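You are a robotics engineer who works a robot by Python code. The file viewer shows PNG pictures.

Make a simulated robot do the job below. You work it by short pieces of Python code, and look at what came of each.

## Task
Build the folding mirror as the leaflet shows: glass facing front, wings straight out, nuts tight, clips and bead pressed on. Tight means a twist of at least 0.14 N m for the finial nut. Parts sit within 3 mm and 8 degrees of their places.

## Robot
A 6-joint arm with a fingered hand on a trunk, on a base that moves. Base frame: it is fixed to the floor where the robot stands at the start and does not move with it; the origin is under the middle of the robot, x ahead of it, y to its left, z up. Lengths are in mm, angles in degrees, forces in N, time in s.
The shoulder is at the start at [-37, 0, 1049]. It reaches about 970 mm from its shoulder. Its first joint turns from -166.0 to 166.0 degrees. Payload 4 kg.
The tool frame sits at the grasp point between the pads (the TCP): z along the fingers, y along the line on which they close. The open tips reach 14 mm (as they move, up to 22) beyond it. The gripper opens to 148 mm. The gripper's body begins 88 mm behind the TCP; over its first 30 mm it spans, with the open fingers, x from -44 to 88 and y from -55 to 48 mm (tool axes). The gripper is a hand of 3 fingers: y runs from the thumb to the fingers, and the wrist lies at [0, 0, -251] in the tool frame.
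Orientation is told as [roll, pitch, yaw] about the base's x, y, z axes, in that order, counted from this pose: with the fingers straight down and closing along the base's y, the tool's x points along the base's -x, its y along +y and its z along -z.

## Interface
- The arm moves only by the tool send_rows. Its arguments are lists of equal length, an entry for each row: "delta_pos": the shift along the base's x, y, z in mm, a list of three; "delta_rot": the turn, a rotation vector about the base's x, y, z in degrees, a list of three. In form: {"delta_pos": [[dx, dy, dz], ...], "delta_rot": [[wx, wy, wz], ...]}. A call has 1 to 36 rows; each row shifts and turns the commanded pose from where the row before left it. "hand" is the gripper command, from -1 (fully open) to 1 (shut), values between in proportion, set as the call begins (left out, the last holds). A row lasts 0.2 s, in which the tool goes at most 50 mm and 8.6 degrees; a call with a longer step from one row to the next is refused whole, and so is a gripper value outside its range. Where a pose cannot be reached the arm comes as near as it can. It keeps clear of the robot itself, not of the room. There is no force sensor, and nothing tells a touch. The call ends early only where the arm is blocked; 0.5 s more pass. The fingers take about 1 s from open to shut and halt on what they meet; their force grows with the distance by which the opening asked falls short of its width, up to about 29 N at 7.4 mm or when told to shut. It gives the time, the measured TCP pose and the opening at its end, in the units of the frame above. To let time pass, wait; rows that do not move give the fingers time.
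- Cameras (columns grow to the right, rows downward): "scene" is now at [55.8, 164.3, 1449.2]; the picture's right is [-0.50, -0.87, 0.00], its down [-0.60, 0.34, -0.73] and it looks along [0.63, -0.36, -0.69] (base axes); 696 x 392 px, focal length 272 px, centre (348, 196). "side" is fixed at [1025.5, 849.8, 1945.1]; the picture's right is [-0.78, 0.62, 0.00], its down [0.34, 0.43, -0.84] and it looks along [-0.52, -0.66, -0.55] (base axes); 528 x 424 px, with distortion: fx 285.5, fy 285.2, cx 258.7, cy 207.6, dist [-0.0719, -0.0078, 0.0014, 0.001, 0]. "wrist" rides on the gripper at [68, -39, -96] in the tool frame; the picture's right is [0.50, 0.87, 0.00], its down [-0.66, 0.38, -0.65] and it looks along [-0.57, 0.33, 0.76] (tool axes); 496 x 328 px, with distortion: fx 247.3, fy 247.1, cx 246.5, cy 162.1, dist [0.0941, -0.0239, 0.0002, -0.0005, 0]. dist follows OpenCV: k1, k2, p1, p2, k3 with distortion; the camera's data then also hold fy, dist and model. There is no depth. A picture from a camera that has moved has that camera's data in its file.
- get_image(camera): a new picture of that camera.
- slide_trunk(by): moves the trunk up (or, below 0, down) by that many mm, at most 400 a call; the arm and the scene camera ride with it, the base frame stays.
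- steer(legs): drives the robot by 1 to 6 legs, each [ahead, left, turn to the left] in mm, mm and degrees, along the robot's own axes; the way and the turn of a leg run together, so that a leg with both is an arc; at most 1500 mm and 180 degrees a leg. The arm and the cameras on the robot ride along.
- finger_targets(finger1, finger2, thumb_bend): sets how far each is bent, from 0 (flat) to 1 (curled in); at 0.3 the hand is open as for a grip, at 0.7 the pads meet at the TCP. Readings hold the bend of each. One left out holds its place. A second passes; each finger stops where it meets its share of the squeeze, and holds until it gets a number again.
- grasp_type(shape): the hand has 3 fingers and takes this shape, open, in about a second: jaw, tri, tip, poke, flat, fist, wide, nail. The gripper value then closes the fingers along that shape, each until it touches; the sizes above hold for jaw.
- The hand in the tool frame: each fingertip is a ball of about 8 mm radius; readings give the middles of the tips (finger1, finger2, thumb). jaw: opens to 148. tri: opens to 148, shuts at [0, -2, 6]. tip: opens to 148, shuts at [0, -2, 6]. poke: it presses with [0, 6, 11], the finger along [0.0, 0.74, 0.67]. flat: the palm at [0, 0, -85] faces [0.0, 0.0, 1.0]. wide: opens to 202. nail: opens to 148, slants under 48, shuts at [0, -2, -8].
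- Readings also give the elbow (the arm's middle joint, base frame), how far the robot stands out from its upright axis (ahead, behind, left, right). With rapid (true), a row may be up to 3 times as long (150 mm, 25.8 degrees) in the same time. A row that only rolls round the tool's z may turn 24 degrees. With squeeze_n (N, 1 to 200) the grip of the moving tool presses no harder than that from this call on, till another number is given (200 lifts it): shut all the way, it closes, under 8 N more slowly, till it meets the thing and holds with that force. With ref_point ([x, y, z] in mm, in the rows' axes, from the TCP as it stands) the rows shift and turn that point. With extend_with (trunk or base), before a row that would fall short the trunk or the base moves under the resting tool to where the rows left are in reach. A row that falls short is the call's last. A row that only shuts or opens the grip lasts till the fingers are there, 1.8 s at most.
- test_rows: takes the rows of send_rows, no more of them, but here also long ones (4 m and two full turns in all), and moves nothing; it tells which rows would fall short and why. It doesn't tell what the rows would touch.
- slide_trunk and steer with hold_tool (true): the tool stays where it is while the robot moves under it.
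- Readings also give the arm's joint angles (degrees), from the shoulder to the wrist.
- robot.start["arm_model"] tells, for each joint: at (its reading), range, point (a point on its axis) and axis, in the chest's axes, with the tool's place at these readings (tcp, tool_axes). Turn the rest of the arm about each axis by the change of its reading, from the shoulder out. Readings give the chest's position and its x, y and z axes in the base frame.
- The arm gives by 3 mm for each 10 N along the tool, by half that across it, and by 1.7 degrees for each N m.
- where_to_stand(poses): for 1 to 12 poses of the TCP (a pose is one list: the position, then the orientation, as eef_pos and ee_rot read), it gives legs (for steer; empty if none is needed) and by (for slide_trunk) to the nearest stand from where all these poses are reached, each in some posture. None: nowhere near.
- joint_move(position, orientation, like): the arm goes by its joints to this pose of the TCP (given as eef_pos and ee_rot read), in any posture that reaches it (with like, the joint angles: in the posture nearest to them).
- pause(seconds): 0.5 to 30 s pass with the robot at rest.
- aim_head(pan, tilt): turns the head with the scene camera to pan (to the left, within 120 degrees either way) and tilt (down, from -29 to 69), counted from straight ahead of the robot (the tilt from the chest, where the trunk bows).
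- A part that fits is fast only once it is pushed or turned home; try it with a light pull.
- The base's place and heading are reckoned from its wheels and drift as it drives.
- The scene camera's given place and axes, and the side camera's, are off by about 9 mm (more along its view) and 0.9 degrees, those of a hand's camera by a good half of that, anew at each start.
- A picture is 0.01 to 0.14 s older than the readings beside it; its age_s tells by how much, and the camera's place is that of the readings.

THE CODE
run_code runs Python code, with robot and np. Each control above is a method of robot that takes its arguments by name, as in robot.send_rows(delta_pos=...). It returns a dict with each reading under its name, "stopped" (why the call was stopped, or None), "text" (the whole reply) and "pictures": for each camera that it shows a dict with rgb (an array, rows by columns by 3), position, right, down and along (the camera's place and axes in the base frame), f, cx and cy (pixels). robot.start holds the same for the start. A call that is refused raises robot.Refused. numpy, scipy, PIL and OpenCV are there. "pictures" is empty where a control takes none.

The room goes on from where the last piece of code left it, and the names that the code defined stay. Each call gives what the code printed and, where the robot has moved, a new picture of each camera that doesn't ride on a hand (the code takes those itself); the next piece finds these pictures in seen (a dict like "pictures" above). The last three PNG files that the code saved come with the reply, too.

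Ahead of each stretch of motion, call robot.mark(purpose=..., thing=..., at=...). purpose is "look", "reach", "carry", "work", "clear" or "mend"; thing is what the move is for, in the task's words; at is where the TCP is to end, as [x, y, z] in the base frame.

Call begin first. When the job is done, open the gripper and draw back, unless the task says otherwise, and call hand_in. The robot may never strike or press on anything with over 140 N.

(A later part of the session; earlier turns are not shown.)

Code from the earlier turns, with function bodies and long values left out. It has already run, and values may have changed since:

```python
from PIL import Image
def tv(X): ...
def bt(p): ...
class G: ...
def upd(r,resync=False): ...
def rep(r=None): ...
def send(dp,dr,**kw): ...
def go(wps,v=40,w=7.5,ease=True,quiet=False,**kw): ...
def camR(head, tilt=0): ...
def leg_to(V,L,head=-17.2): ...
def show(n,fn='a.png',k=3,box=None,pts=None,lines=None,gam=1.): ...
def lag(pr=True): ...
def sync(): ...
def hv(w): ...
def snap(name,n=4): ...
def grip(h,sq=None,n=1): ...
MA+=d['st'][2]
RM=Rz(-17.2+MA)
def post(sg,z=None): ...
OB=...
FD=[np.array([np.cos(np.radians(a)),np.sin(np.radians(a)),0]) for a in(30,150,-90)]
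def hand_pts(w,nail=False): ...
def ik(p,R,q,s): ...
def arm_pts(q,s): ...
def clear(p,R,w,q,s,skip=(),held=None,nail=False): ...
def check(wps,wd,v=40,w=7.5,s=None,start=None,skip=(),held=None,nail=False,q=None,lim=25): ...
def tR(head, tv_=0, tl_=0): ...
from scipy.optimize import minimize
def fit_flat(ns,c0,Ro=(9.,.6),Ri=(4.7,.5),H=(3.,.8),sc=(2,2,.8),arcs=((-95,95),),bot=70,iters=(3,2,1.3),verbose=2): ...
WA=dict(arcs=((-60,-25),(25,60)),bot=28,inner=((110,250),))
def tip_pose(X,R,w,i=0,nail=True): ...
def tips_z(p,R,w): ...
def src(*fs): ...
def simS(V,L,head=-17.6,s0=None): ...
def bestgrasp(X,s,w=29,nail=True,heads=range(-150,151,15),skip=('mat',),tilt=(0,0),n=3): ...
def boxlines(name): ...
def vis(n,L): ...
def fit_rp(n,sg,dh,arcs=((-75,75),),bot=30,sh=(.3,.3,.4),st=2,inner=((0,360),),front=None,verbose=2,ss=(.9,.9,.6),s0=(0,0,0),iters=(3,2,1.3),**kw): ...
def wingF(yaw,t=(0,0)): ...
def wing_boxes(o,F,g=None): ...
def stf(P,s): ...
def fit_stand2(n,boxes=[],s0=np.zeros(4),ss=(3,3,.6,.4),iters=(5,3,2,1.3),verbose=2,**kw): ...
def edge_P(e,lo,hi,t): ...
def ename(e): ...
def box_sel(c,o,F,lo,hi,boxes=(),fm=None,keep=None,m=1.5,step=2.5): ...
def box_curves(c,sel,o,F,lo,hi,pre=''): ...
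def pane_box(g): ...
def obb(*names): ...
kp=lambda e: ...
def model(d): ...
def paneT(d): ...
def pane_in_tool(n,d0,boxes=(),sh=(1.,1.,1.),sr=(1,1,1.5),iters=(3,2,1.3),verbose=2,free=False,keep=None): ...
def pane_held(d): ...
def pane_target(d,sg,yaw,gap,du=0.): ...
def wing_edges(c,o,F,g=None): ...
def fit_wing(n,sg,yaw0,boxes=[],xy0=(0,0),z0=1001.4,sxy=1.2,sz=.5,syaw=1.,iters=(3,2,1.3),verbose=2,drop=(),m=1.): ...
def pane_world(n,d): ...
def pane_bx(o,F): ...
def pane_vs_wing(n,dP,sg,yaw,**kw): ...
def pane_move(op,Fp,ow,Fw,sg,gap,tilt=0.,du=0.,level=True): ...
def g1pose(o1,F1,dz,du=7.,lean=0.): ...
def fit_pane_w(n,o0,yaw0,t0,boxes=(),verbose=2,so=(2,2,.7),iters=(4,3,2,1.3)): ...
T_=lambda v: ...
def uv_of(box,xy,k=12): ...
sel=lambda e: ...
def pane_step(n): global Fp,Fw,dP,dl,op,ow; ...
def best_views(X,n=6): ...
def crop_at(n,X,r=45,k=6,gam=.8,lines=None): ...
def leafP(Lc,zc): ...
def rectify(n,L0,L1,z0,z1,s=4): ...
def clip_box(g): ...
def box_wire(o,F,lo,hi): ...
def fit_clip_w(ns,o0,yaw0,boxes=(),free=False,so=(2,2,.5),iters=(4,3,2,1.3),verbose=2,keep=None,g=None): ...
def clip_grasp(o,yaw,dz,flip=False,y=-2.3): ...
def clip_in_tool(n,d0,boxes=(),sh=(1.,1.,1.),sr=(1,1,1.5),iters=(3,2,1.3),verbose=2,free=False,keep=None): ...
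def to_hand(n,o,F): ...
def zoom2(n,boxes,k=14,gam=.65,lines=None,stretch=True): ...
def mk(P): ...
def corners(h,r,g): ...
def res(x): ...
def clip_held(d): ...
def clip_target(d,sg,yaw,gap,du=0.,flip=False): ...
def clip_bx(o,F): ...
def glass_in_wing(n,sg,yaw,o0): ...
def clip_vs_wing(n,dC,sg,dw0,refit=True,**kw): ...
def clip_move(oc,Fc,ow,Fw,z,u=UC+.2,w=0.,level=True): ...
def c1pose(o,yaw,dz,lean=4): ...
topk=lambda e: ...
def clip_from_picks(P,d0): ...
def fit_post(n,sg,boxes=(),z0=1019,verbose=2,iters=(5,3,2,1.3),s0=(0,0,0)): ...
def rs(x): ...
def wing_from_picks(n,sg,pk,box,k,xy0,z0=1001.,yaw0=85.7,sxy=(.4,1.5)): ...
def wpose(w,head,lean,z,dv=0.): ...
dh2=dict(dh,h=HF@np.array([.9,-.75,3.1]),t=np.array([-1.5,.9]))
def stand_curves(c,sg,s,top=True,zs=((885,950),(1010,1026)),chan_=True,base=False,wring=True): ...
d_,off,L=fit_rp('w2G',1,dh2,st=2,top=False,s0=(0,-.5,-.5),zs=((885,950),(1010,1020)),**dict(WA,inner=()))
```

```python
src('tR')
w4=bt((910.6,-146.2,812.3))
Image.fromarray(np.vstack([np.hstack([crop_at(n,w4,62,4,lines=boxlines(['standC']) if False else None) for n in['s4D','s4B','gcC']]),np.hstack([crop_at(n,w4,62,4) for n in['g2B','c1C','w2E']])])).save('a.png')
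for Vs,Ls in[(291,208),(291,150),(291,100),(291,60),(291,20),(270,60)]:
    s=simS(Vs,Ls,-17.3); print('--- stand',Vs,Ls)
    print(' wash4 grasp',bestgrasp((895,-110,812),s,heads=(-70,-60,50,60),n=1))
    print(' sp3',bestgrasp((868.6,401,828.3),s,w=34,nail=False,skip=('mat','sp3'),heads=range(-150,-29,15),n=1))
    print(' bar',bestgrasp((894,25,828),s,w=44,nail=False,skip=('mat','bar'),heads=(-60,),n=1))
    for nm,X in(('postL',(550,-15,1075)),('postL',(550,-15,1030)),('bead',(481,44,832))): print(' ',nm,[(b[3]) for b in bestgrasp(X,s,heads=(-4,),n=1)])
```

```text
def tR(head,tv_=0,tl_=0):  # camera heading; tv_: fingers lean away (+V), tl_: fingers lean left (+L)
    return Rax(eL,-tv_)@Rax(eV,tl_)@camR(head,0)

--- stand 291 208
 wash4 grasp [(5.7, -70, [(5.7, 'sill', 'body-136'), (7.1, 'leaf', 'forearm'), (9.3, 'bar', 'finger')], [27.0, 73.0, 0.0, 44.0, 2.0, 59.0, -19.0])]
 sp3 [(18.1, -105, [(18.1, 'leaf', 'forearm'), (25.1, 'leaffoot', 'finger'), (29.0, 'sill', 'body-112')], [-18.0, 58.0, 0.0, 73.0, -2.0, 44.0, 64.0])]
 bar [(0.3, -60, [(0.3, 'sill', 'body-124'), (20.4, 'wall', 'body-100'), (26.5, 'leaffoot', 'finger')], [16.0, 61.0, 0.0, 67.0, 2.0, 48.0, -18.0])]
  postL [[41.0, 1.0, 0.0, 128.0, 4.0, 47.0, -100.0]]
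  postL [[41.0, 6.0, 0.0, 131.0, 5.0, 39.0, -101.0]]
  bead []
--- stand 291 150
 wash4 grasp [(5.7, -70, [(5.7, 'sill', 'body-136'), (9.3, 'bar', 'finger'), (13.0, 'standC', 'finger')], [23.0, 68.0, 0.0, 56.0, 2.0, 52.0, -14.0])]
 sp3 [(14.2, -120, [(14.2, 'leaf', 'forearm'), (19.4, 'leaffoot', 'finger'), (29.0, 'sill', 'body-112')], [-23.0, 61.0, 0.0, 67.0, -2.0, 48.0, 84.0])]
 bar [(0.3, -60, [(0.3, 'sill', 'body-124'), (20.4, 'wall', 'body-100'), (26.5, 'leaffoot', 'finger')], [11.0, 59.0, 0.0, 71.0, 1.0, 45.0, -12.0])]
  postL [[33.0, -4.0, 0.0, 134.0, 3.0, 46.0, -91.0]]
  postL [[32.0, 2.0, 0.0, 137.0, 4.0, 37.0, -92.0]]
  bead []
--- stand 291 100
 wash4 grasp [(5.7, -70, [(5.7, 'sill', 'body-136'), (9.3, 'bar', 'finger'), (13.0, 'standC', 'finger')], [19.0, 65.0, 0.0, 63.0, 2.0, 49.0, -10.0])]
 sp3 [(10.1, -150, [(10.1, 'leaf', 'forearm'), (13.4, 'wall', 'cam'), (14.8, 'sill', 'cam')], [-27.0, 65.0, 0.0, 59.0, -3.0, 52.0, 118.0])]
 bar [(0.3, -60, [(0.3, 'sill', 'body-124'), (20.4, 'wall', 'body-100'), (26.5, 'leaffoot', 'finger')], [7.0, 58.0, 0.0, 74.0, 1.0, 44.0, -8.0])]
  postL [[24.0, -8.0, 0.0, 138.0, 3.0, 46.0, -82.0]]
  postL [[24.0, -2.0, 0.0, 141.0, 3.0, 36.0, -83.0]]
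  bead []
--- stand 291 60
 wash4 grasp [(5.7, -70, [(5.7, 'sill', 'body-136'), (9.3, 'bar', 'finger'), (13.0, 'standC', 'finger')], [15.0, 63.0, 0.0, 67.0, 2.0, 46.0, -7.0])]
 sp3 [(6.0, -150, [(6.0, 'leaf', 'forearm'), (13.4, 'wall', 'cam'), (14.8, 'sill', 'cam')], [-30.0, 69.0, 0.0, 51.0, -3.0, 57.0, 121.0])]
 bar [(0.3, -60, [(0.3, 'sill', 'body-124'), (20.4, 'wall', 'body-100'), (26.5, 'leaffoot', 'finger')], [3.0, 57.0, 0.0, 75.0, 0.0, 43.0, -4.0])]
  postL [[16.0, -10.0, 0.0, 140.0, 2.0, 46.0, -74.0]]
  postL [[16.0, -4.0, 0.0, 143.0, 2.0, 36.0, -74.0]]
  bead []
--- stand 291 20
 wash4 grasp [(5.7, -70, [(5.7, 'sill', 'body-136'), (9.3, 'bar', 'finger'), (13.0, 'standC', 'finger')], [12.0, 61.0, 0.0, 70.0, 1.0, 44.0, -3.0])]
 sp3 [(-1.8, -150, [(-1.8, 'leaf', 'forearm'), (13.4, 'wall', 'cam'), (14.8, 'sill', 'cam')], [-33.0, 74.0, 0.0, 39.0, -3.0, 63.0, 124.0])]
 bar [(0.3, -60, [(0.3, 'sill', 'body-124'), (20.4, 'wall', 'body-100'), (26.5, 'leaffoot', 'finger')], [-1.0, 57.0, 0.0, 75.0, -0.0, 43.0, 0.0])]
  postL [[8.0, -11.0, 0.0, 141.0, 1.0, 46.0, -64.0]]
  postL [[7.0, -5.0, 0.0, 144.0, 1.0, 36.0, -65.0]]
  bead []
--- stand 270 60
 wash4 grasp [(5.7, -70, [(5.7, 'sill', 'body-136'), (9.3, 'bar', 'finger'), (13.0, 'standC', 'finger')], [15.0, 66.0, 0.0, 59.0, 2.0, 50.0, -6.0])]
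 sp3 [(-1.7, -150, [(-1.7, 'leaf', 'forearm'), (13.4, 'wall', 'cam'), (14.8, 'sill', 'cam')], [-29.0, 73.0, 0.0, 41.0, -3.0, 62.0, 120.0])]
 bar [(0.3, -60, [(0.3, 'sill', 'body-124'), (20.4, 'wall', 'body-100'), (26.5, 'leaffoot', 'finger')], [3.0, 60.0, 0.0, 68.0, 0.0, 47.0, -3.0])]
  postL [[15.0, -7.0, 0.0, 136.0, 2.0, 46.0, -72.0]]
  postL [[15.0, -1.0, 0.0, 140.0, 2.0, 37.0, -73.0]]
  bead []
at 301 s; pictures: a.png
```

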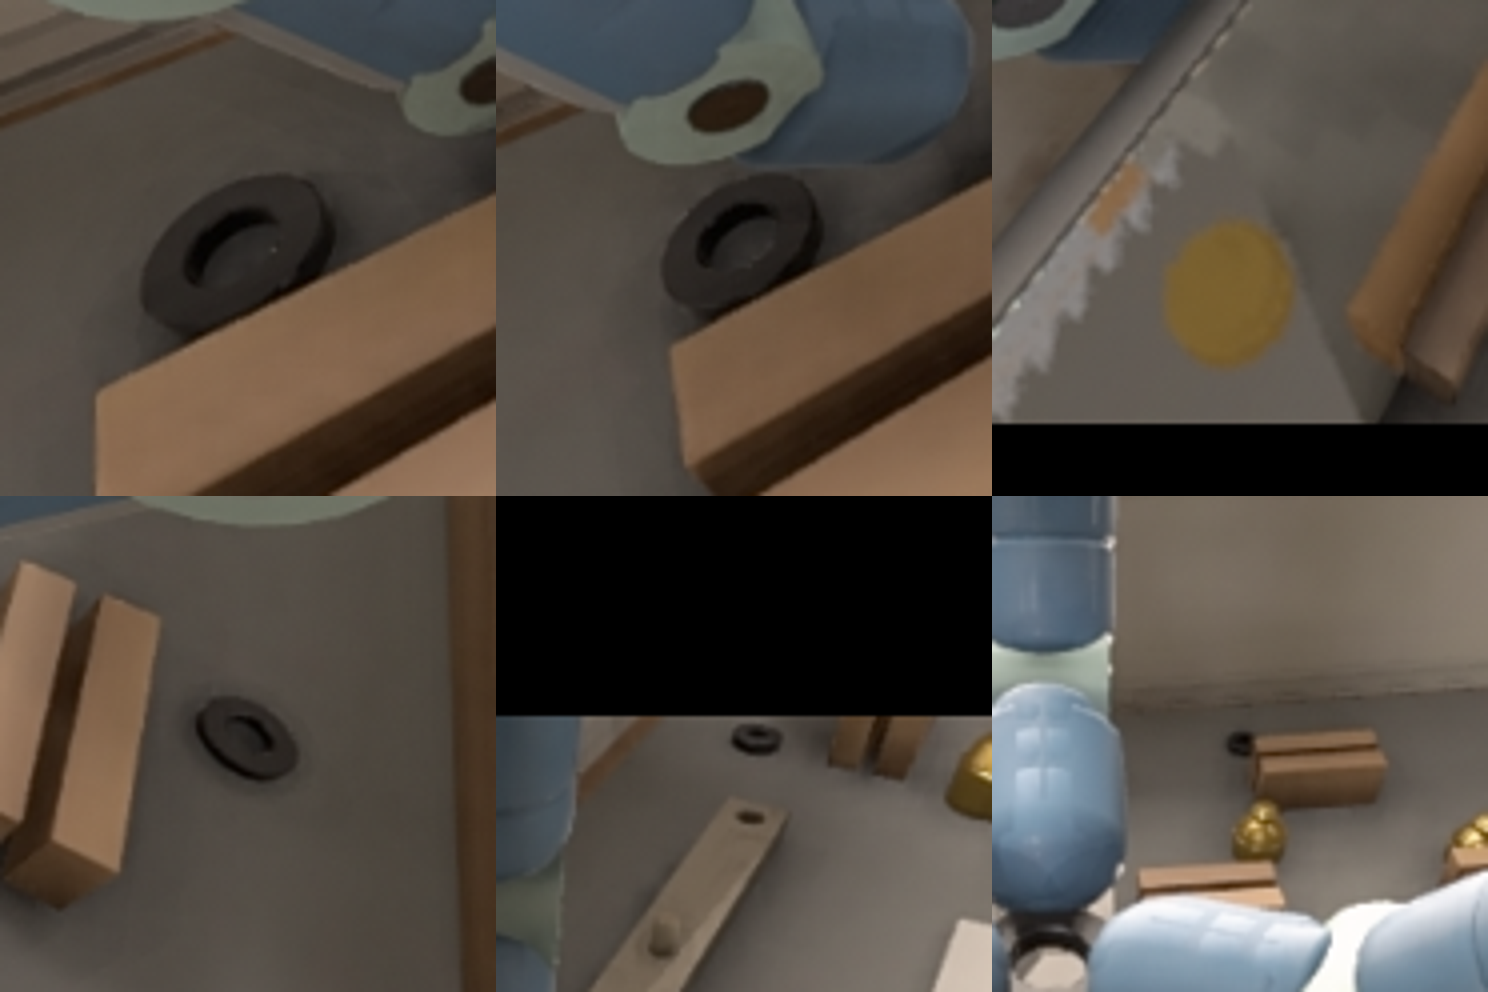

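```python
def tip_eval(X,y,w,i,s=None,pr=False,qq=None):
    s=s or G.s; p,R=tip_pose(X,tR(*y),w,i); q,e=ik(p,R,qq if qq is not None else np.array([27,65,0,55,0,45,-y[0]-90.]),s)
    cl=clear(p,R,w,q,s,skip=('mat',),nail=True); tz=np.array(tips_z(p,R,w))-X[2]; oth=min(np.delete(tz,i))
    H=hand_pts(w,True)[0]; zz=((H[:,:3]@R.T+p)[:,2]-H[:,3])-812.3; low=min(zz[[15*j+k for j in range(3) for k in range(3,10)]])
    if pr: print(X,np.round(y,1),cl[:4],'tips',tz.round(1),'link',round(low,1),q.round(0),round(e,1))
    return np.array([c[0] for c in cl[:6]]+[oth*3,low*2]),e
XA,XB=(910.6,-146.2,821.9),(894,-112,821.9)
for i in range(3):
  for w in(0,14,29):
    best=None
    for hd in(-150,-105,-60,-15,30,75):
        def cost(y):
            v=[];e=0
            for X in(XA,XB): a,b=tip_eval(X,y,w,i); v+=list(a); e+=b
            return np.log(np.exp(-np.array(v)/2).sum())*2+e
        x0=np.array([hd,16,0.]); S=minimize(cost,x0,method='Nelder-Mead',options=dict(xatol=1,fatol=.1,maxfev=70,initial_simplex=x0+np.vstack([np.zeros(3),np.diag([15,5,8])])))
        if best is None or S.fun<best.fun: best=S
    print('finger',i,'w',w,round(best.fun,1)); tip_eval(XA,best.x,w,i,pr=True); tip_eval(XB,best.x,w,i,pr=True)
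```

```text
finger 0 w 0 2.0
(910.6, -146.2, 821.9) [27.9 17.4 -0.1] [(-0.8, 'standC', 'finger'), (3.1, 'wall', 'finger'), (11.9, 'sill', 'body-124'), (14.7, 'fin1', 'finger')] tips [0.  4.2 2. ] link 4.0 [  32.   71.    0.   51.   18.   40. -132.] 0.0
(894, -112, 821.9) [27.9 17.4 -0.1] [(0.8, 'standC', 'finger'), (3.4, 'leaf', 'forearm'), (15.6, 'bar', 'finger'), (20.2, 'wall', 'finger')] tips [0.  4.2 2. ] link 4.0 [  30.   65.    0.   64.   20.   33. -133.] 0.0
finger 0 w 14 1.6
(910.6, -146.2, 821.9) [25.4 26.7 -1.3] [(0.1, 'standC', 'finger'), (2.4, 'wall', 'finger'), (12.6, 'fin1', 'finger'), (19.6, 'sill', 'body-112')] tips [ 0.  11.8  5.6] link 1.6 [  33.   67.    0.   62.   35.   28. -146.] 0.0
(894, -112, 821.9) [25.4 26.7 -1.3] [(1.5, 'standC', 'finger'), (6.2, 'leaf', 'forearm'), (14.2, 'bar', 'finger'), (19.6, 'wall', 'finger')] tips [ 0.  11.8  5.6] link 1.6 [  31.   62.    0.   73.   42.   22. -153.] 0.0
finger 0 w 29 2.5
(910.6, -146.2, 821.9) [22.4 33.3  1.3] [(-0.1, 'standC', 'finger'), (0.9, 'wall', 'finger'), (13.0, 'fin1', 'finger'), (20.6, 'fin2', 'cam')] tips [ 0.  21.2  7.6] link 0.3 [  35.   67.    0.   64.   54.   28. -162.] 0.0
(894, -112, 821.9) [22.4 33.3  1.3] [(1.6, 'standC', 'finger'), (12.8, 'fin1', 'cam'), (14.1, 'bar', 'finger'), (18.0, 'wall', 'finger')] tips [ 0.  21.2  7.6] link 0.3 [  34.   63.    0.   75.   65.   23. -173.] 0.0
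finger 1 w 0 0.8
(910.6, -146.2, 821.9) [-82.2   7.5   9.4] [(2.0, 'standC', 'finger'), (5.7, 'sill', 'body-136'), (8.5, 'wall', 'finger'), (13.2, 'leaf', 'forearm')] tips [2.8 0.  0.7] link 5.9 [ 32.  88.   0.  13.  15.  74. -15.] 0.0
(894, -112, 821.9) [-82.2   7.5   9.4] [(2.0, 'standC', 'finger'), (10.7, 'bar', 'finger'), (15.9, 'leaf', 'forearm'), (17.6, 'sill', 'body-124')] tips [2.8 0.  0.7] link 5.9 [ 31.  72.   0.  46.  17.  57. -19.] 0.0
finger 1 w 14 -1.2
(910.6, -146.2, 821.9) [-77.5  10.   15.1] [(6.4, 'standC', 'finger'), (7.9, 'fin1', 'finger'), (9.3, 'sill', 'body-124'), (13.7, 'wall', 'finger')] tips [7.8 0.  1.9] link 4.6 [ 34.  89.   0.  12.  21.  77. -23.] 0.0
(894, -112, 821.9) [-77.5  10.   15.1] [(3.4, 'standC', 'finger'), (3.8, 'bar', 'finger'), (23.1, 'fin1', 'finger'), (23.9, 'sill', 'body-112')] tips [7.8 0.  1.9] link 4.6 [ 32.  73.   0.  46.  24.  59. -29.] 0.0
finger 1 w 29 -0.7
(910.6, -146.2, 821.9) [-78.8  11.9  19.2] [(5.3, 'fin1', 'finger'), (12.7, 'sill', 'body-124'), (13.7, 'wall', 'finger'), (14.5, 'standC', 'finger')] tips [14.5  0.   4.1] link 3.5 [ 35.  87.   0.  17.  26.  76. -26.] 0.0
(894, -112, 821.9) [-78.8  11.9  19.2] [(2.3, 'standC', 'finger'), (2.7, 'bar', 'finger'), (25.3, 'stand1', 'finger'), (26.4, 'sill', 'body-112')] tips [14.5  0.   4.1] link 3.5 [ 33.  73.   0.  47.  29.  61. -32.] 0.0
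finger 2 w 0 0.8
(910.6, -146.2, 821.9) [36.7  8.1 10.2] [(2.3, 'standC', 'finger'), (6.9, 'sill', 'body-124'), (8.3, 'wall', 'finger'), (14.8, 'fin1', 'finger')] tips [0.8 3.  0. ] link 5.7 [  33.   87.    0.   15.   16.   73. -135.] 0.0
(894, -112, 821.9) [36.7  8.1 10.2] [(1.2, 'standC', 'finger'), (11.2, 'bar', 'finger'), (17.6, 'leaf', 'forearm'), (18.4, 'sill', 'body-124')] tips [0.8 3.  0. ] link 5.7 [  31.   72.    0.   46.   18.   57. -139.] 0.0
finger 2 w 14 -1.2
(910.6, -146.2, 821.9) [42.4 11.5 17. ] [(5.7, 'standC', 'finger'), (6.8, 'fin1', 'finger'), (11.6, 'sill', 'body-124'), (15.3, 'wall', 'finger')] tips [2.  8.7 0. ] link 4.2 [  35.   89.    0.   13.   24.   76. -145.] 0.0
(894, -112, 821.9) [42.4 11.5 17. ] [(3.1, 'standC', 'finger'), (4.3, 'bar', 'finger'), (22.1, 'fin1', 'finger'), (25.7, 'sill', 'body-112')] tips [2.  8.7 0. ] link 4.2 [  33.   73.    0.   47.   27.   59. -152.] 0.0
finger 2 w 29 -0.7
(910.6, -146.2, 821.9) [41.6 11.7 19.2] [(5.0, 'fin1', 'finger'), (12.7, 'sill', 'body-124'), (14.1, 'standC', 'finger'), (14.1, 'wall', 'finger')] tips [ 4.1 14.5  0. ] link 3.5 [  35.   87.    0.   16.   26.   76. -146.] 0.0
(894, -112, 821.9) [41.6 11.7 19.2] [(2.5, 'standC', 'finger'), (2.6, 'bar', 'finger'), (25.2, 'stand1', 'finger'), (26.4, 'sill', 'body-112')] tips [ 4.1 14.5  0. ] link 3.5 [  33.   73.    0.   47.   29.   61. -153.] 0.0
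at 301 s; pictures: none, as the robot has not moved
```

```python
for n in G.pics:
    if n[:2] in('wr','wl'): s_=G.pics[n]['s']; print(n,s_['gripper_width'],s_['bend'],s_['fingertips'],s_.get('shape'))
def mixed_pts(r2,z2,w=27):
    P,lab=hand_pts(w,True); Pj,_=hand_pts(2*(r2-8),False); P=P.copy(); P[15:30]=Pj[15:30]+[0,0,z2-6,0]*np.linspace(1,0,15)[:,None]; return P,lab
def clear_m(p,R,HP,q,s,skip=('mat',)):
    H,l1=HP; H=H.copy(); H[:,:3]=H[:,:3]@R.T+p; A,l2=arm_pts(q,s); P=np.vstack([H,A]); lab=l1+l2; out=[]
    for n,(nm,c,Rb,h) in OB.items():
        if n in skip: continue
        Y=np.abs((P[:,:3]-c)@Rb)-h; dd=np.linalg.norm(np.maximum(Y,0),axis=1)+np.minimum(Y.max(1),0)-P[:,3]; i=np.argmin(dd); out.append((round(float(dd[i]),1),n,lab[i]))
    return sorted(out)
for Ls in(208,150):
  s=simS(291,Ls,-17.3)
  for hd,r2,z2 in[(-45,40,6),(-50,45,6),(-60,55,6),(-45,45,13),(-60,55,13)]:
    R=camR(hd)
    for X in(XA,(894,-116,821.9)):
        p=bt(X)-R@(FD[1]*r2+[0,0,z2]); q,e=ik(p,R,np.array([27,65,0,55,0,45,-30.]),s); print(Ls,hd,r2,z2,tv(p).round(0),clear_m(p,R,mixed_pts(r2,z2),q,s)[:4],q[3].round(0))
```

```text
wrA 143.1 [0.31, 0.3, 0.32] [[70.7, 39.5, 5.5], [-70.4, 40.2, 6.8], [0.2, -81.0, 5.9]] jaw
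wrB 99.1 [0.37, 0.37, 0.33] [[58.6, 33.8, 11.0], [-58.8, 34.5, 10.9], [-0.2, -63.5, 11.4]] fingers
wrC 34.4 [0.56, 0.62, 0.62] [[29.1, 17.2, 5.4], [-19.9, 11.9, 5.9], [-0.1, -23.0, 7.0]] fingers
wrD 34.4 [0.56, 0.62, 0.62] [[29.1, 17.2, 5.4], [-19.9, 11.9, 5.9], [-0.1, -23.0, 7.0]] fingers
wrE 18.6 [0.6, 0.66, 0.69] [[22.0, 13.3, 6.8], [-12.5, 8.1, 8.2], [0.3, -13.7, 7.7]] fingers
wrF 18.5 [0.6, 0.66, 0.68] [[23.8, 13.2, 7.0], [-12.2, 8.6, 8.6], [-0.7, -12.3, 6.7]] fingers
wrG 18.5 [0.6, 0.66, 0.68] [[23.8, 13.2, 7.0], [-12.2, 8.6, 8.6], [-0.7, -12.3, 6.7]] fingers
wrH 18.4 [0.59, 0.66, 0.69] [[24.4, 10.7, 7.6], [-9.3, 11.3, 8.0], [-0.7, -9.7, 6.3]] fingers
wrI 18.4 [0.59, 0.66, 0.69] [[24.4, 10.7, 7.6], [-9.3, 11.3, 8.0], [-0.7, -9.7, 6.3]] fingers
wrJ 20.9 [0.58, 0.68, 0.68] [[22.8, 13.4, 10.5], [-10.1, 5.0, 6.0], [-0.3, -14.2, 7.0]] fingers
wrK 20.9 [0.58, 0.68, 0.68] [[22.8, 13.4, 10.5], [-10.1, 5.0, 6.0], [-0.3, -14.2, 7.0]] fingers
wrL 21.2 [0.58, 0.68, 0.68] [[22.5, 15.5, 10.9], [-11.0, 3.9, 5.2], [0.0, -12.6, 5.6]] fingers
wrM 21.3 [0.58, 0.68, 0.68] [[22.5, 15.5, 10.9], [-11.0, 3.9, 5.2], [0.0, -12.6, 5.6]] fingers
wrN 21.3 [0.58, 0.68, 0.68] [[22.5, 15.5, 10.9], [-11.0, 3.9, 5.2], [0.0, -12.6, 5.6]] fingers
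wrO 21.3 [0.58, 0.68, 0.68] [[22.5, 15.5, 10.9], [-11.0, 3.9, 5.2], [0.0, -12.6, 5.6]] fingers
wrP 23.4 [0.58, 0.71, 0.67] [[22.5, 15.5, 10.9], [-7.9, 0.5, 2.7], [-0.1, -14.9, 6.7]] fingers
wrQ 23.0 [0.57, 0.71, 0.68] [[23.5, 17.9, 10.7], [-9.1, -1.4, 3.4], [-0.1, -12.4, 6.3]] fingers
wrR 23.0 [0.57, 0.71, 0.68] [[23.5, 17.9, 10.7], [-9.1, -1.5, 3.2], [-0.1, -12.4, 6.3]] fingers
wrS 22.9 [0.57, 0.71, 0.68] [[23.5, 17.9, 10.7], [-9.1, -1.5, 3.2], [-0.1, -12.4, 6.3]] fingers
wrT 22.9 [0.57, 0.71, 0.68] [[23.5, 17.9, 10.7], [-9.1, -1.5, 3.2], [-0.1, -12.4, 6.3]] fingers
wrU 22.9 [0.57, 0.71, 0.68] [[23.5, 17.9, 10.7], [-9.1, -1.5, 3.2], [-0.1, -12.4, 6.3]] fingers
wrV 22.9 [0.57, 0.71, 0.68] [[23.5, 17.9, 10.7], [-9.1, -1.5, 3.2], [-0.1, -12.4, 6.3]] fingers
wrW 22.8 [0.57, 0.71, 0.68] [[22.5, 18.6, 11.5], [-9.1, -1.5, 3.2], [-0.5, -10.6, 4.4]] fingers
wrX 57.7 [0.54, 0.55, 0.54] [[33.7, 18.8, 5.7], [-32.3, 17.9, 6.7], [-0.1, -36.9, 6.5]] jaw
wlA 57.8 [0.54, 0.54, 0.54] [[32.5, 18.5, 5.9], [-32.3, 17.9, 6.7], [-0.1, -36.9, 6.5]] jaw
wlB 36.1 [0.51, 0.67, 0.67] [[37.1, 20.7, 6.0], [-12.5, 6.7, 5.3], [-0.1, -14.2, 6.1]] fingers
wlC 36.1 [0.51, 0.67, 0.67] [[37.1, 20.7, 6.0], [-12.5, 6.7, 5.3], [-0.1, -14.2, 6.1]] fingers
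wlD 24.5 [0.55, 0.71, 0.7] [[30.3, 17.0, 8.8], [-4.5, 2.2, 4.4], [0.2, -9.6, 6.1]] fingers
wlE 21.5 [0.57, 0.71, 0.7] [[26.0, 14.6, 9.3], [-4.5, 2.2, 4.4], [-0.1, -10.2, 7.4]] fingers
wlF 19.3 [0.58, 0.71, 0.69] [[25.2, 16.1, 7.9], [-4.4, 4.6, 3.4], [0.1, -7.8, 4.9]] fingers
wlG 19.3 [0.58, 0.71, 0.69] [[25.2, 16.1, 7.9], [-4.4, 4.6, 3.4], [0.1, -7.8, 4.9]] fingers
wlH 19.3 [0.58, 0.71, 0.69] [[25.2, 16.1, 7.9], [-4.4, 4.6, 3.4], [0.1, -7.8, 4.9]] fingers
wlI 19.3 [0.58, 0.71, 0.69] [[25.2, 16.1, 7.9], [-4.4, 4.6, 3.4], [0.1, -7.8, 4.9]] fingers
wlJ 19.3 [0.58, 0.71, 0.69] [[25.2, 16.1, 7.9], [-4.4, 4.6, 3.4], [0.1, -7.8, 4.9]] fingers
wlK 19.4 [0.58, 0.71, 0.69] [[25.2, 16.1, 7.9], [-4.4, 4.6, 3.4], [0.1, -7.8, 4.9]] fingers
wlL 19.3 [0.58, 0.71, 0.69] [[25.2, 16.1, 7.9], [-4.4, 4.6, 3.4], [0.1, -7.8, 4.9]] fingers
wlM 19.3 [0.58, 0.71, 0.69] [[25.2, 16.1, 7.9], [-4.4, 4.6, 3.4], [-0.5, -7.0, 4.7]] fingers
wlN 74.4 [0.49, 0.5, 0.5] [[39.7, 23.0, 6.0], [-39.2, 21.8, 5.5], [-0.1, -45.4, 5.7]] jaw
208 -45 40 6 [ 882. -118.  828.] [(1.0, 'fin1', 'finger'), (7.3, 'standC', 'finger'), (9.7, 'bar', 'finger'), (9.7, 'sill', 'body-124')] 49.0
208 -45 40 6 [866. -88. 828.] [(4.4, 'bar', 'finger'), (15.2, 'leaf', 'forearm'), (16.2, 'standC', 'finger'), (17.5, 'fin1', 'finger')] 61.0
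208 -50 45 6 [ 882. -112.  828.] [(1.8, 'fin1', 'finger'), (7.3, 'bar', 'finger'), (10.5, 'sill', 'body-124'), (16.0, 'standC', 'finger')] 50.0
208 -50 45 6 [865. -82. 828.] [(3.8, 'bar', 'finger'), (14.5, 'leaf', 'forearm'), (15.2, 'standC', 'finger'), (21.1, 'stand1', 'finger')] 62.0
208 -60 55 6 [883. -99. 828.] [(2.0, 'bar', 'finger'), (9.3, 'sill', 'body-124'), (17.6, 'fin1', 'finger'), (17.9, 'standC', 'finger')] 53.0
208 -60 55 6 [866. -68. 828.] [(1.7, 'bar', 'finger'), (13.2, 'standC', 'finger'), (15.0, 'leaf', 'forearm'), (22.3, 'stand1', 'finger')] 64.0
208 -45 45 13 [ 879. -114.  835.] [(5.5, 'fin1', 'finger'), (9.8, 'sill', 'body-112'), (13.2, 'standC', 'finger'), (14.5, 'bar', 'finger')] 51.0
208 -45 45 13 [862. -84. 835.] [(12.2, 'bar', 'finger'), (16.2, 'standC', 'finger'), (18.1, 'leaf', 'forearm'), (23.7, 'stand1', 'finger')] 63.0
208 -60 55 13 [883. -99. 835.] [(6.5, 'sill', 'body-112'), (8.7, 'bar', 'finger'), (17.9, 'standC', 'finger'), (20.6, 'fin1', 'finger')] 53.0
208 -60 55 13 [866. -68. 835.] [(8.5, 'bar', 'finger'), (13.6, 'standC', 'finger'), (19.5, 'leaf', 'forearm'), (22.1, 'sill', 'body-112')] 64.0
150 -45 40 6 [ 882. -118.  828.] [(1.0, 'fin1', 'finger'), (7.3, 'standC', 'finger'), (9.7, 'bar', 'finger'), (9.7, 'sill', 'body-124')] 60.0
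150 -45 40 6 [866. -88. 828.] [(4.4, 'bar', 'finger'), (16.2, 'standC', 'finger'), (17.5, 'fin1', 'finger'), (20.8, 'leaf', 'forearm')] 70.0
150 -50 45 6 [ 882. -112.  828.] [(1.8, 'fin1', 'finger'), (7.3, 'bar', 'finger'), (10.5, 'sill', 'body-124'), (16.0, 'standC', 'finger')] 61.0
150 -50 45 6 [865. -82. 828.] [(3.8, 'bar', 'finger'), (15.2, 'standC', 'finger'), (19.1, 'leaf', 'forearm'), (21.1, 'stand1', 'finger')] 70.0
150 -60 55 6 [883. -99. 828.] [(2.0, 'bar', 'finger'), (9.3, 'sill', 'body-124'), (17.6, 'fin1', 'finger'), (17.9, 'standC', 'finger')] 63.0
150 -60 55 6 [866. -68. 828.] [(1.7, 'bar', 'finger'), (13.2, 'standC', 'finger'), (18.4, 'leaf', 'forearm'), (22.3, 'stand1', 'finger')] 72.0
150 -45 45 13 [ 879. -114.  835.] [(5.5, 'fin1', 'finger'), (9.8, 'sill', 'body-112'), (13.2, 'standC', 'finger'), (14.5, 'bar', 'finger')] 62.0
150 -45 45 13 [862. -84. 835.] [(12.2, 'bar', 'finger'), (16.2, 'standC', 'finger'), (22.9, 'leaf', 'forearm'), (23.7, 'stand1', 'finger')] 71.0
150 -60 55 13 [883. -99. 835.] [(6.5, 'sill', 'body-112'), (8.7, 'bar', 'finger'), (17.9, 'standC', 'finger'), (20.6, 'fin1', 'finger')] 63.0
150 -60 55 13 [866. -68. 835.] [(8.5, 'bar', 'finger'), (13.6, 'standC', 'finger'), (22.1, 'sill', 'body-112'), (23.0, 'leaf', 'forearm')] 72.0
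at 301 s; pictures: none, as the robot has not moved
```

```python
R4=camR(-60); pD=bt(XA)-R4@(FD[1]*55+[0,0,6]); print(tv(pD))
wps=[(G.p+[0,0,24],G.R,14),(G.p+T_((5,-8,52)),G.R,24),(bt((640,-105,1075)),camR(-22)),(bt((760,-150,1030)),camR(-45)),(bt((845,-128,950)),R4),(bt((868,-104,870)),R4,26)]
q=check(wps,27,nail=True,lim=30)
for X in[(868,-104,870),(873,-101,850),(880,-99,836),(883,-98.6,827)]:
    q_,e=ik(bt(X),R4,q,G.s); print(X,clear_m(bt(X),R4,mixed_pts(55,6),q_,G.s)[:4])
for X in[(893,-116,812),(893,-116,818),(889,-108,826)]:
    q_,e=ik(bt(X),camR(-65),q,G.s); print(X,clear(bt(X),camR(-65),29,q_,G.s,skip=('mat',),nail=True)[:4])
```

```text
[882.93 -98.66 827.9 ]
   leaf:-1.9 cam@[822.0, -134.0, 972.0]; mirror:5.3 finger@[552.0, -15.0, 1024.0]; wL:6.7 finger@[552.0, -15.0, 1024.0]; post1:7.3 finger@[552.0, -15.0, 1024.0]; sill:17.1 body-100@[868.0, -104.0, 870.0]
   q end [ 28.  63.   0.  56.   3.  57. -29.]
(868, -104, 870) [(17.1, 'sill', 'body-100'), (19.9, 'standC', 'finger'), (38.4, 'fin1', 'finger'), (44.3, 'bar', 'finger')]
(873, -101, 850) [(9.2, 'standC', 'finger'), (12.4, 'sill', 'body-100'), (24.0, 'bar', 'finger'), (25.2, 'fin1', 'finger')]
(880, -99, 836) [(8.3, 'sill', 'body-112'), (9.9, 'bar', 'finger'), (15.0, 'standC', 'finger'), (20.4, 'fin1', 'finger')]
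(883, -98.6, 827) [(1.2, 'bar', 'finger'), (9.3, 'sill', 'body-124'), (15.5, 'leaf', 'forearm'), (17.4, 'fin1', 'finger')]
(893, -116, 812) [(2.0, 'leaf', 'forearm'), (3.2, 'fin1', 'finger'), (7.3, 'sill', 'body-136'), (8.0, 'bar', 'finger')]
(893, -116, 818) [(5.1, 'fin1', 'finger'), (6.0, 'sill', 'body-136'), (6.5, 'leaf', 'forearm'), (9.4, 'bar', 'finger')]
(889, -108, 826) [(3.8, 'sill', 'body-124'), (6.2, 'bar', 'finger'), (10.6, 'standC', 'finger'), (12.6, 'fin1', 'finger')]
at 301 s; pictures: none, as the robot has not moved
```

```python
s=simS(291,140,-17.3); pS=G.p+T_((5,-8,52))+T_((0,-68,0))
q,_e=ik(pS,G.R,np.array(G.s['joint angles']),s)
wps=[(bt((660,-160,1070)),camR(-20)),(bt((775,-180,1020)),camR(-42)),(bt((855,-140,945)),camR(-57)),(bt((868,-104,875)),R4,26)]
q=check(wps,27,nail=True,lim=30,s=s,start=(pS,G.R),q=q)
for X,hd in[((893,-116,812),-65),((893,-116,812),-72),((893,-116,818),-72),((895,-112,812),-70),((889,-108,826),-65)]:
    q_,e=ik(bt(X),camR(hd),q,s); print(X,hd,clear(bt(X),camR(hd),29,q_,s,skip=('mat',),nail=True)[:5])
print(leg_to(291,140,-17.3))
```

```text
sill:17.1 body-100@[868.0, -104.0, 875.0]; leaf:19.3 cam@[844.0, -146.0, 956.0]
   q end [ 22.  56.   0.  70.   2.  50. -24.]
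(893, -116, 812) -65 [(3.2, 'fin1', 'finger'), (7.3, 'sill', 'body-136'), (8.0, 'bar', 'finger'), (11.4, 'standC', 'finger'), (19.3, 'wall', 'body-100')]
(893, -116, 812) -72 [(7.3, 'sill', 'body-136'), (8.7, 'fin1', 'finger'), (8.7, 'standC', 'finger'), (12.5, 'bar', 'finger'), (19.3, 'wall', 'body-100')]
(893, -116, 818) -72 [(6.0, 'sill', 'body-136'), (8.7, 'standC', 'finger'), (10.1, 'fin1', 'finger'), (13.2, 'bar', 'finger'), (19.3, 'wall', 'body-100')]
(895, -112, 812) -70 [(5.7, 'sill', 'body-136'), (10.4, 'bar', 'finger'), (11.5, 'fin1', 'finger'), (12.5, 'standC', 'finger'), (17.5, 'wall', 'body-100')]
(889, -108, 826) -65 [(3.8, 'sill', 'body-124'), (6.2, 'bar', 'finger'), (10.6, 'standC', 'finger'), (12.6, 'fin1', 'finger'), (23.4, 'wall', 'body-100')]
[7.48751127585226, -70.15943069485084, 0.0]
at 301 s; pictures: none, as the robot has not moved
```

```python
go([(G.p+[0,0,24],G.R,14),(G.p+T_((5,-8,52)),G.R,24)],24)
robot.mark(purpose='reach',thing='washer',at=pD.round(0).tolist())
upd(robot.steer(legs=[[7,-70,0]])); sync(); G.grp=4; rep(); print(G.s['robot x, y, heading'],G.s['text'][:300]); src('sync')
check(wps,27,nail=True,lim=30)
```

```text
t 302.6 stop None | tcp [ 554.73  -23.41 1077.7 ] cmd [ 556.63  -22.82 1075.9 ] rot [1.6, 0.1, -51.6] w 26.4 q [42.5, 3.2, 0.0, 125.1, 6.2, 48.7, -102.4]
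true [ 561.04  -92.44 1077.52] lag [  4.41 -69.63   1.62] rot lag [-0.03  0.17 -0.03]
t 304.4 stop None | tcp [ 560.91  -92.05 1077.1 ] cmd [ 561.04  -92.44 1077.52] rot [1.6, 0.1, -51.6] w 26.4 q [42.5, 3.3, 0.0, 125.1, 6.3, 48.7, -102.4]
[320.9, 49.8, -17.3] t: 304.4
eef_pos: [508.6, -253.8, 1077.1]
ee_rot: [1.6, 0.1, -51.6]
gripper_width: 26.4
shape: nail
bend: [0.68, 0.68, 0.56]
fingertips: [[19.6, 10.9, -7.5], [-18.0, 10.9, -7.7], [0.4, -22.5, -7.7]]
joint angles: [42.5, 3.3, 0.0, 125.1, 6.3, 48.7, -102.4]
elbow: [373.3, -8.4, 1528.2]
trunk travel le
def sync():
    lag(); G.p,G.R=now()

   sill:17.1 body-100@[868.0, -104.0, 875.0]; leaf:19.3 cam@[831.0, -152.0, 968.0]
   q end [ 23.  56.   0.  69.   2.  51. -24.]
at 304 s; pictures: scene, side
```

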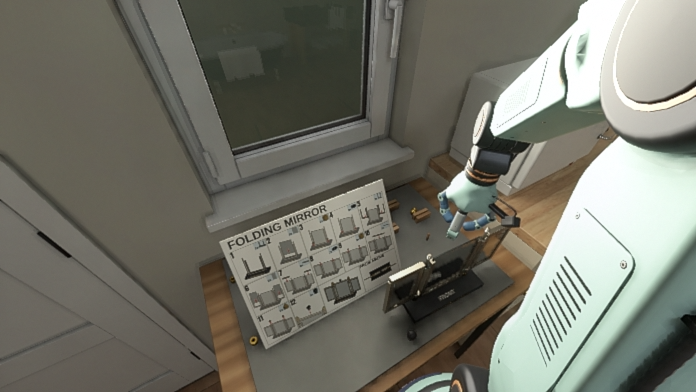

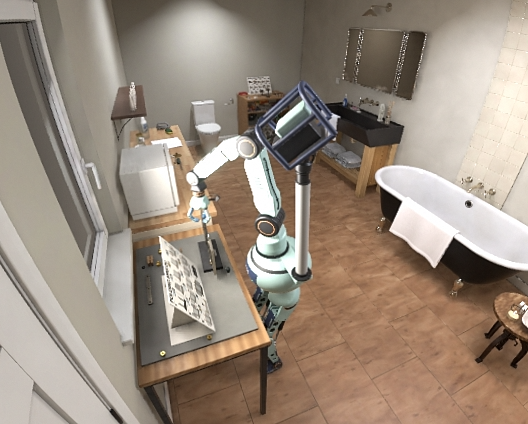

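```python
snap('stD')
bx=wing_boxes(post(1,1001),wingF(MA+90))+wing_boxes(post(-1,1001),wingF(MA-90))
bx+=[(post(sg,0)+wingF(MA+90*sg)@[54,0,935],wingF(MA+90*sg),np.array([44.5,6,82.5])) for sg in(1,-1)]+[(post(1,1002.5),RM,np.array([9,9,1.5]))]
WBX=bx
s_,L=fit_stand2('stD',bx); show('stD','a.png',3,lines=vis('stD',L))
```

```text
cost 55.1 s [-0.31 -0.97 -0.93  0.03]+-[0.04 0.07 0.13 0.03]
  pt1:0.11/0.29(n9,S151); ps1:-0.15/0.15(n3,S37); ps1:-0.01/0.04(n13,S27); ps1:-0.05/0.10(n4,S62); co1:-0.01/0.04(n4,S216); cs1:-0.10/0.17(n4,S157); pt-1:0.87/0.94(n9,S41); ps-1:0.49/0.80(n4,S27); ps-1:0.10/0.22(n4,S30); ps-1:-0.03/0.03(n10,S20); co-1:0.08/0.27(n3,S111); cs-1:0.29/0.29(n4,S61)
at 304 s; pictures: a.png
```

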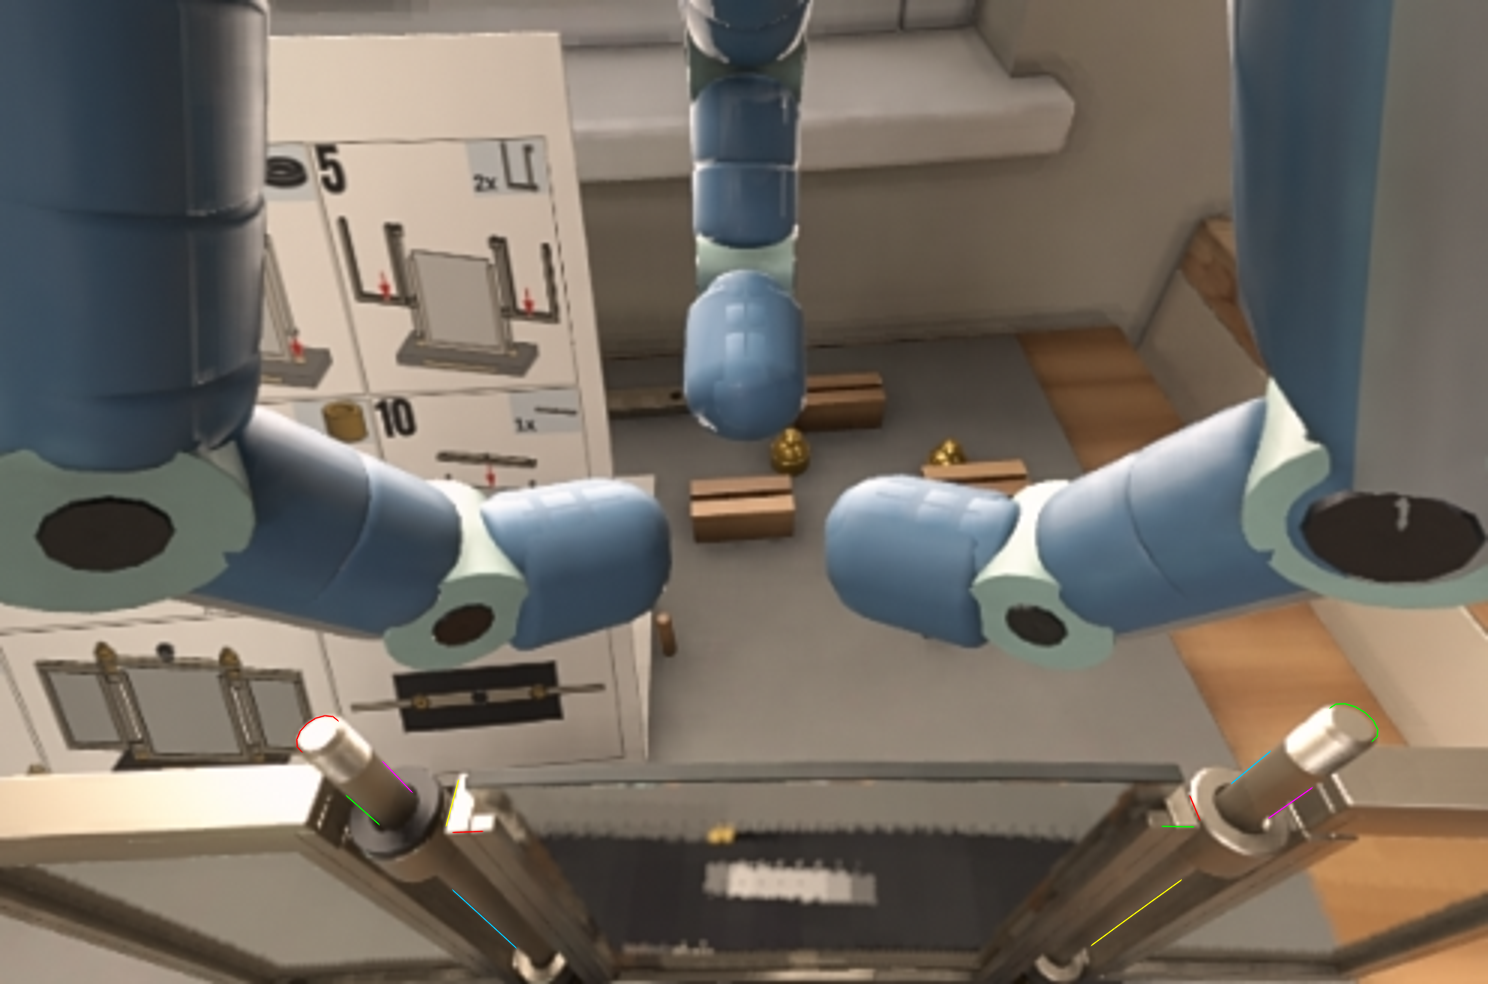

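```python
go(wps,38,squeeze_n=14); lag(); snap('w4A')
r=upd(robot.finger_targets(finger2=0.45)); rep(); print(G.s['fingertips'],G.s['bend'],G.s['shape']); snap('w4B')
show('w4A','a.png',2,pts=[w4+[0,0,3]]); show('w4B','b.png',2,pts=[w4+[0,0,3]])
```

```text
t 307.7 stop None | tcp [ 869.21 -103.6   875.1 ] cmd [ 868. -104.  875.] rot [-0.1, 0.0, -106.6] w 26.4 q [22.5, 56.1, 0.0, 68.9, 2.2, 50.9, -24.4]
true [ 869.05 -103.92  875.36] lag [1.05 0.08 0.36] rot lag [0.   0.11 0.35]
t 309.0 stop None | tcp [ 869.24 -103.7   875.4 ] cmd [ 868. -104.  875.] rot [-0.1, 0.0, -106.6] w 22.1 q [22.5, 56.1, 0.0, 68.9, 2.2, 50.8, -24.5]
[[19.6, 10.9, -7.5], [-36.5, 20.7, 1.4], [0.4, -22.5, -7.7]] [0.68, 0.53, 0.57] fingers
at 309 s; pictures: scene, side, a.png, b.png
```

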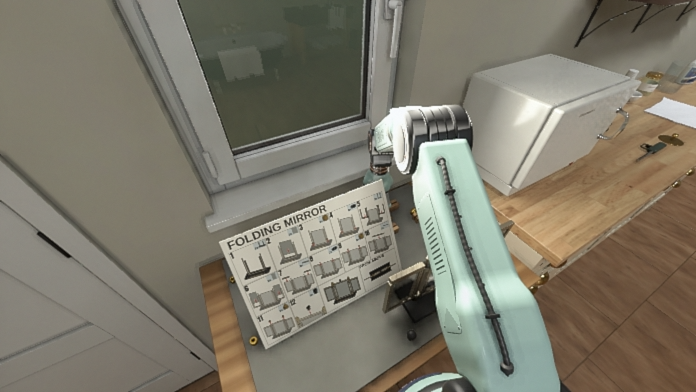

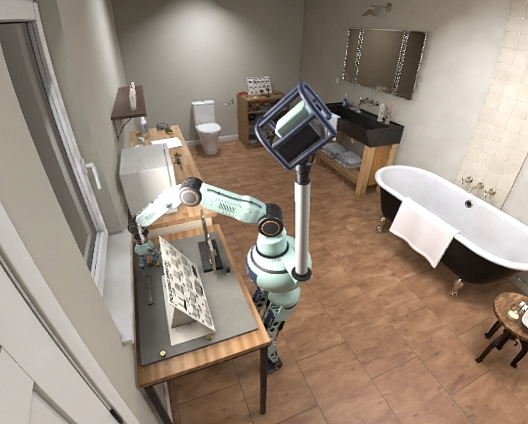

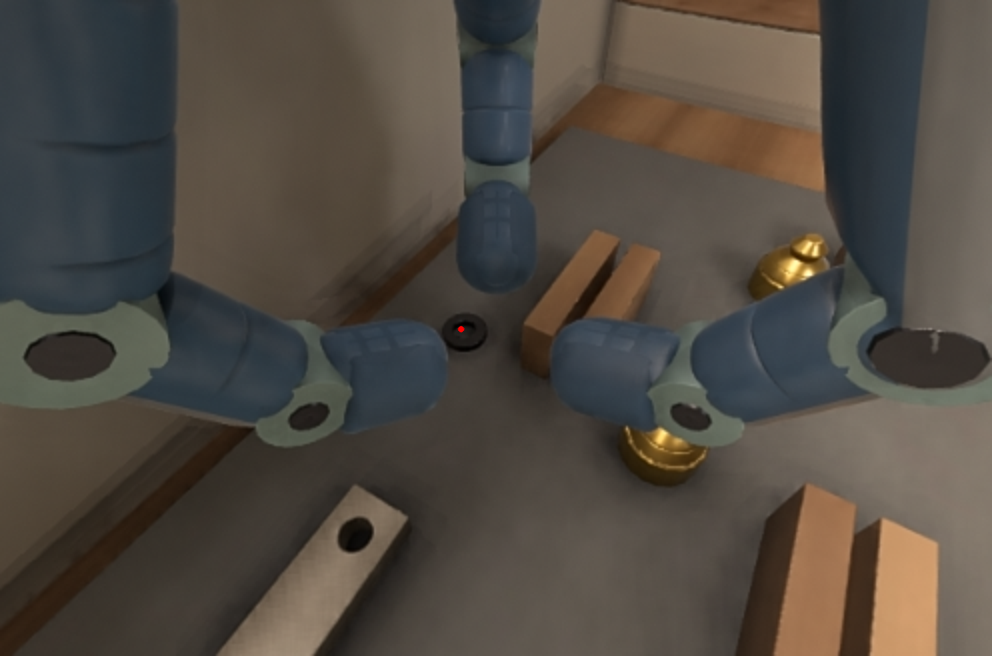

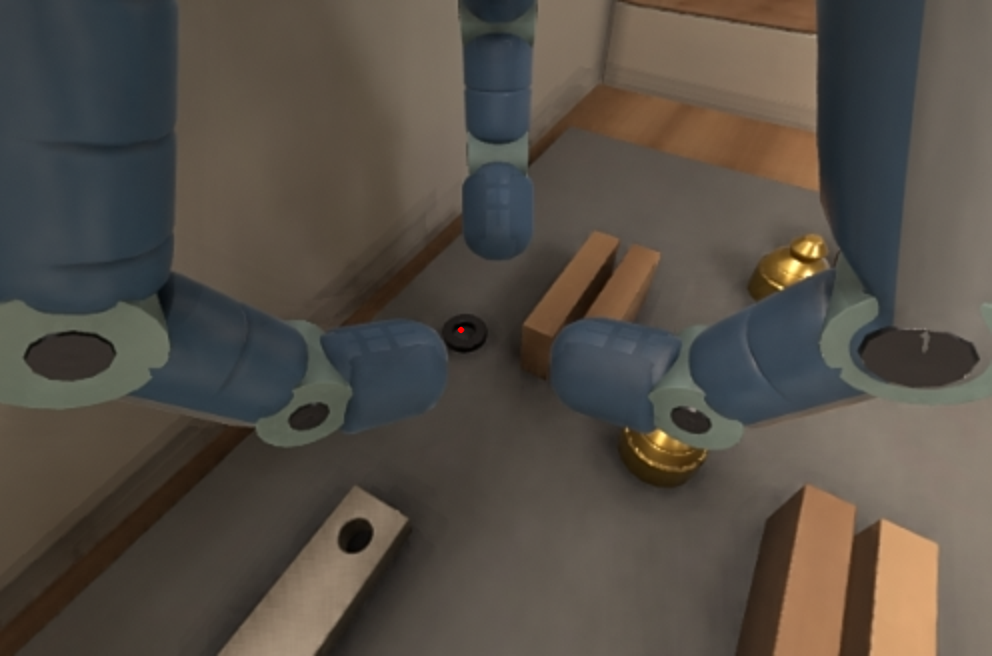

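```python
r=robot.get_image(camera='wrist'); print({k:r.get(k) for k in('t','bend','fingertips','gripper_width','shape')}); print(r['text'][:300])
snap('w4C'); show('w4C','a.png',2,pts=[w4+[0,0,3]])
d4,L=fit_flat(['w4B'],w4+[0,0,3]+T_((-1.5,-1,0)),Ro=(9.05,.05),Ri=(4.5,.1),H=(3.,.05),sc=(2,2,.4),arcs=((-95,60),),bot=60); show('w4B','b.png',10,box=(205,140,265,190),lines=L)
```

```text
{'t': None, 'bend': None, 'fingertips': None, 'gripper_width': None, 'shape': None}
taken
cost 5.4 c [ 825.14 -409.04  815.23]+-[0.17 0.33 0.39] | Ro 9.04+-0.05 | Ri 4.5+-0.09 | H 2.99+-0.05
  out:0.13/0.14(n15,S34); in:0.02/0.17(n16,S11); bot:0.10/0.11(n9,S50)
[ 909.2  -146.75  815.23]
at 309 s; pictures: a.png, b.png
```

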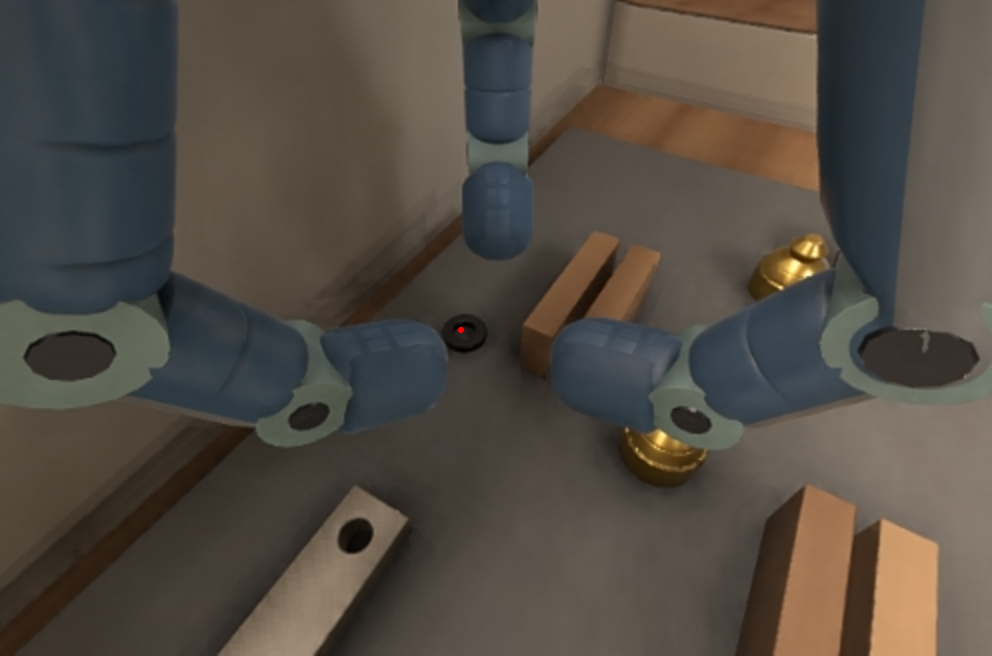

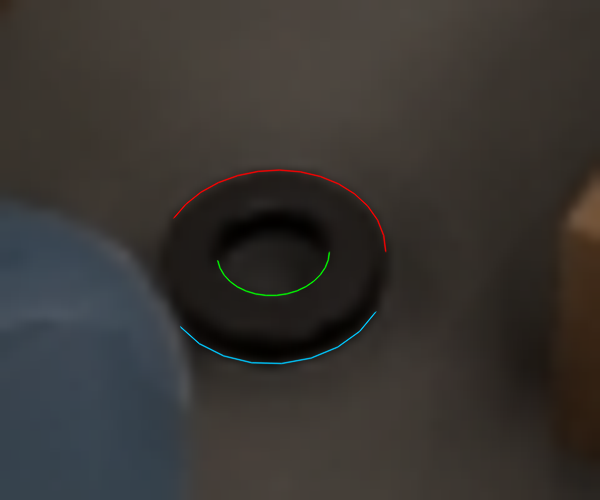

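```python
w4=d4['c']-[0,0,d4['c'][2]-812.3]
go([(bt((872,-101,852)),R4,14),(bt((880,-100,836.5)),R4,10)],14); lag(); snap('w4D'); print(G.s['fingertips'],G.s['bend'],G.s['shape'])
show('w4D','a.png',3,pts=[w4+[0,0,3]])
```

```text
t 310.4 stop None | tcp [ 881.11 -101.8   837.1 ] cmd [ 880.  -100.   836.5] rot [-0.1, 0.0, -106.6] w 22.2 q [21.7, 61.5, 0.0, 64.3, 2.2, 50.0, -23.7]
true [ 881.38 -102.14  837.06] lag [ 1.38 -2.14  0.56] rot lag [0.02 0.1  0.36]
[[19.6, 10.9, -7.5], [-46.9, 27.0, 5.9], [-0.8, -20.9, -7.8]] [0.68, 0.45, 0.55] fingers
at 310 s; pictures: scene, side, a.png
```

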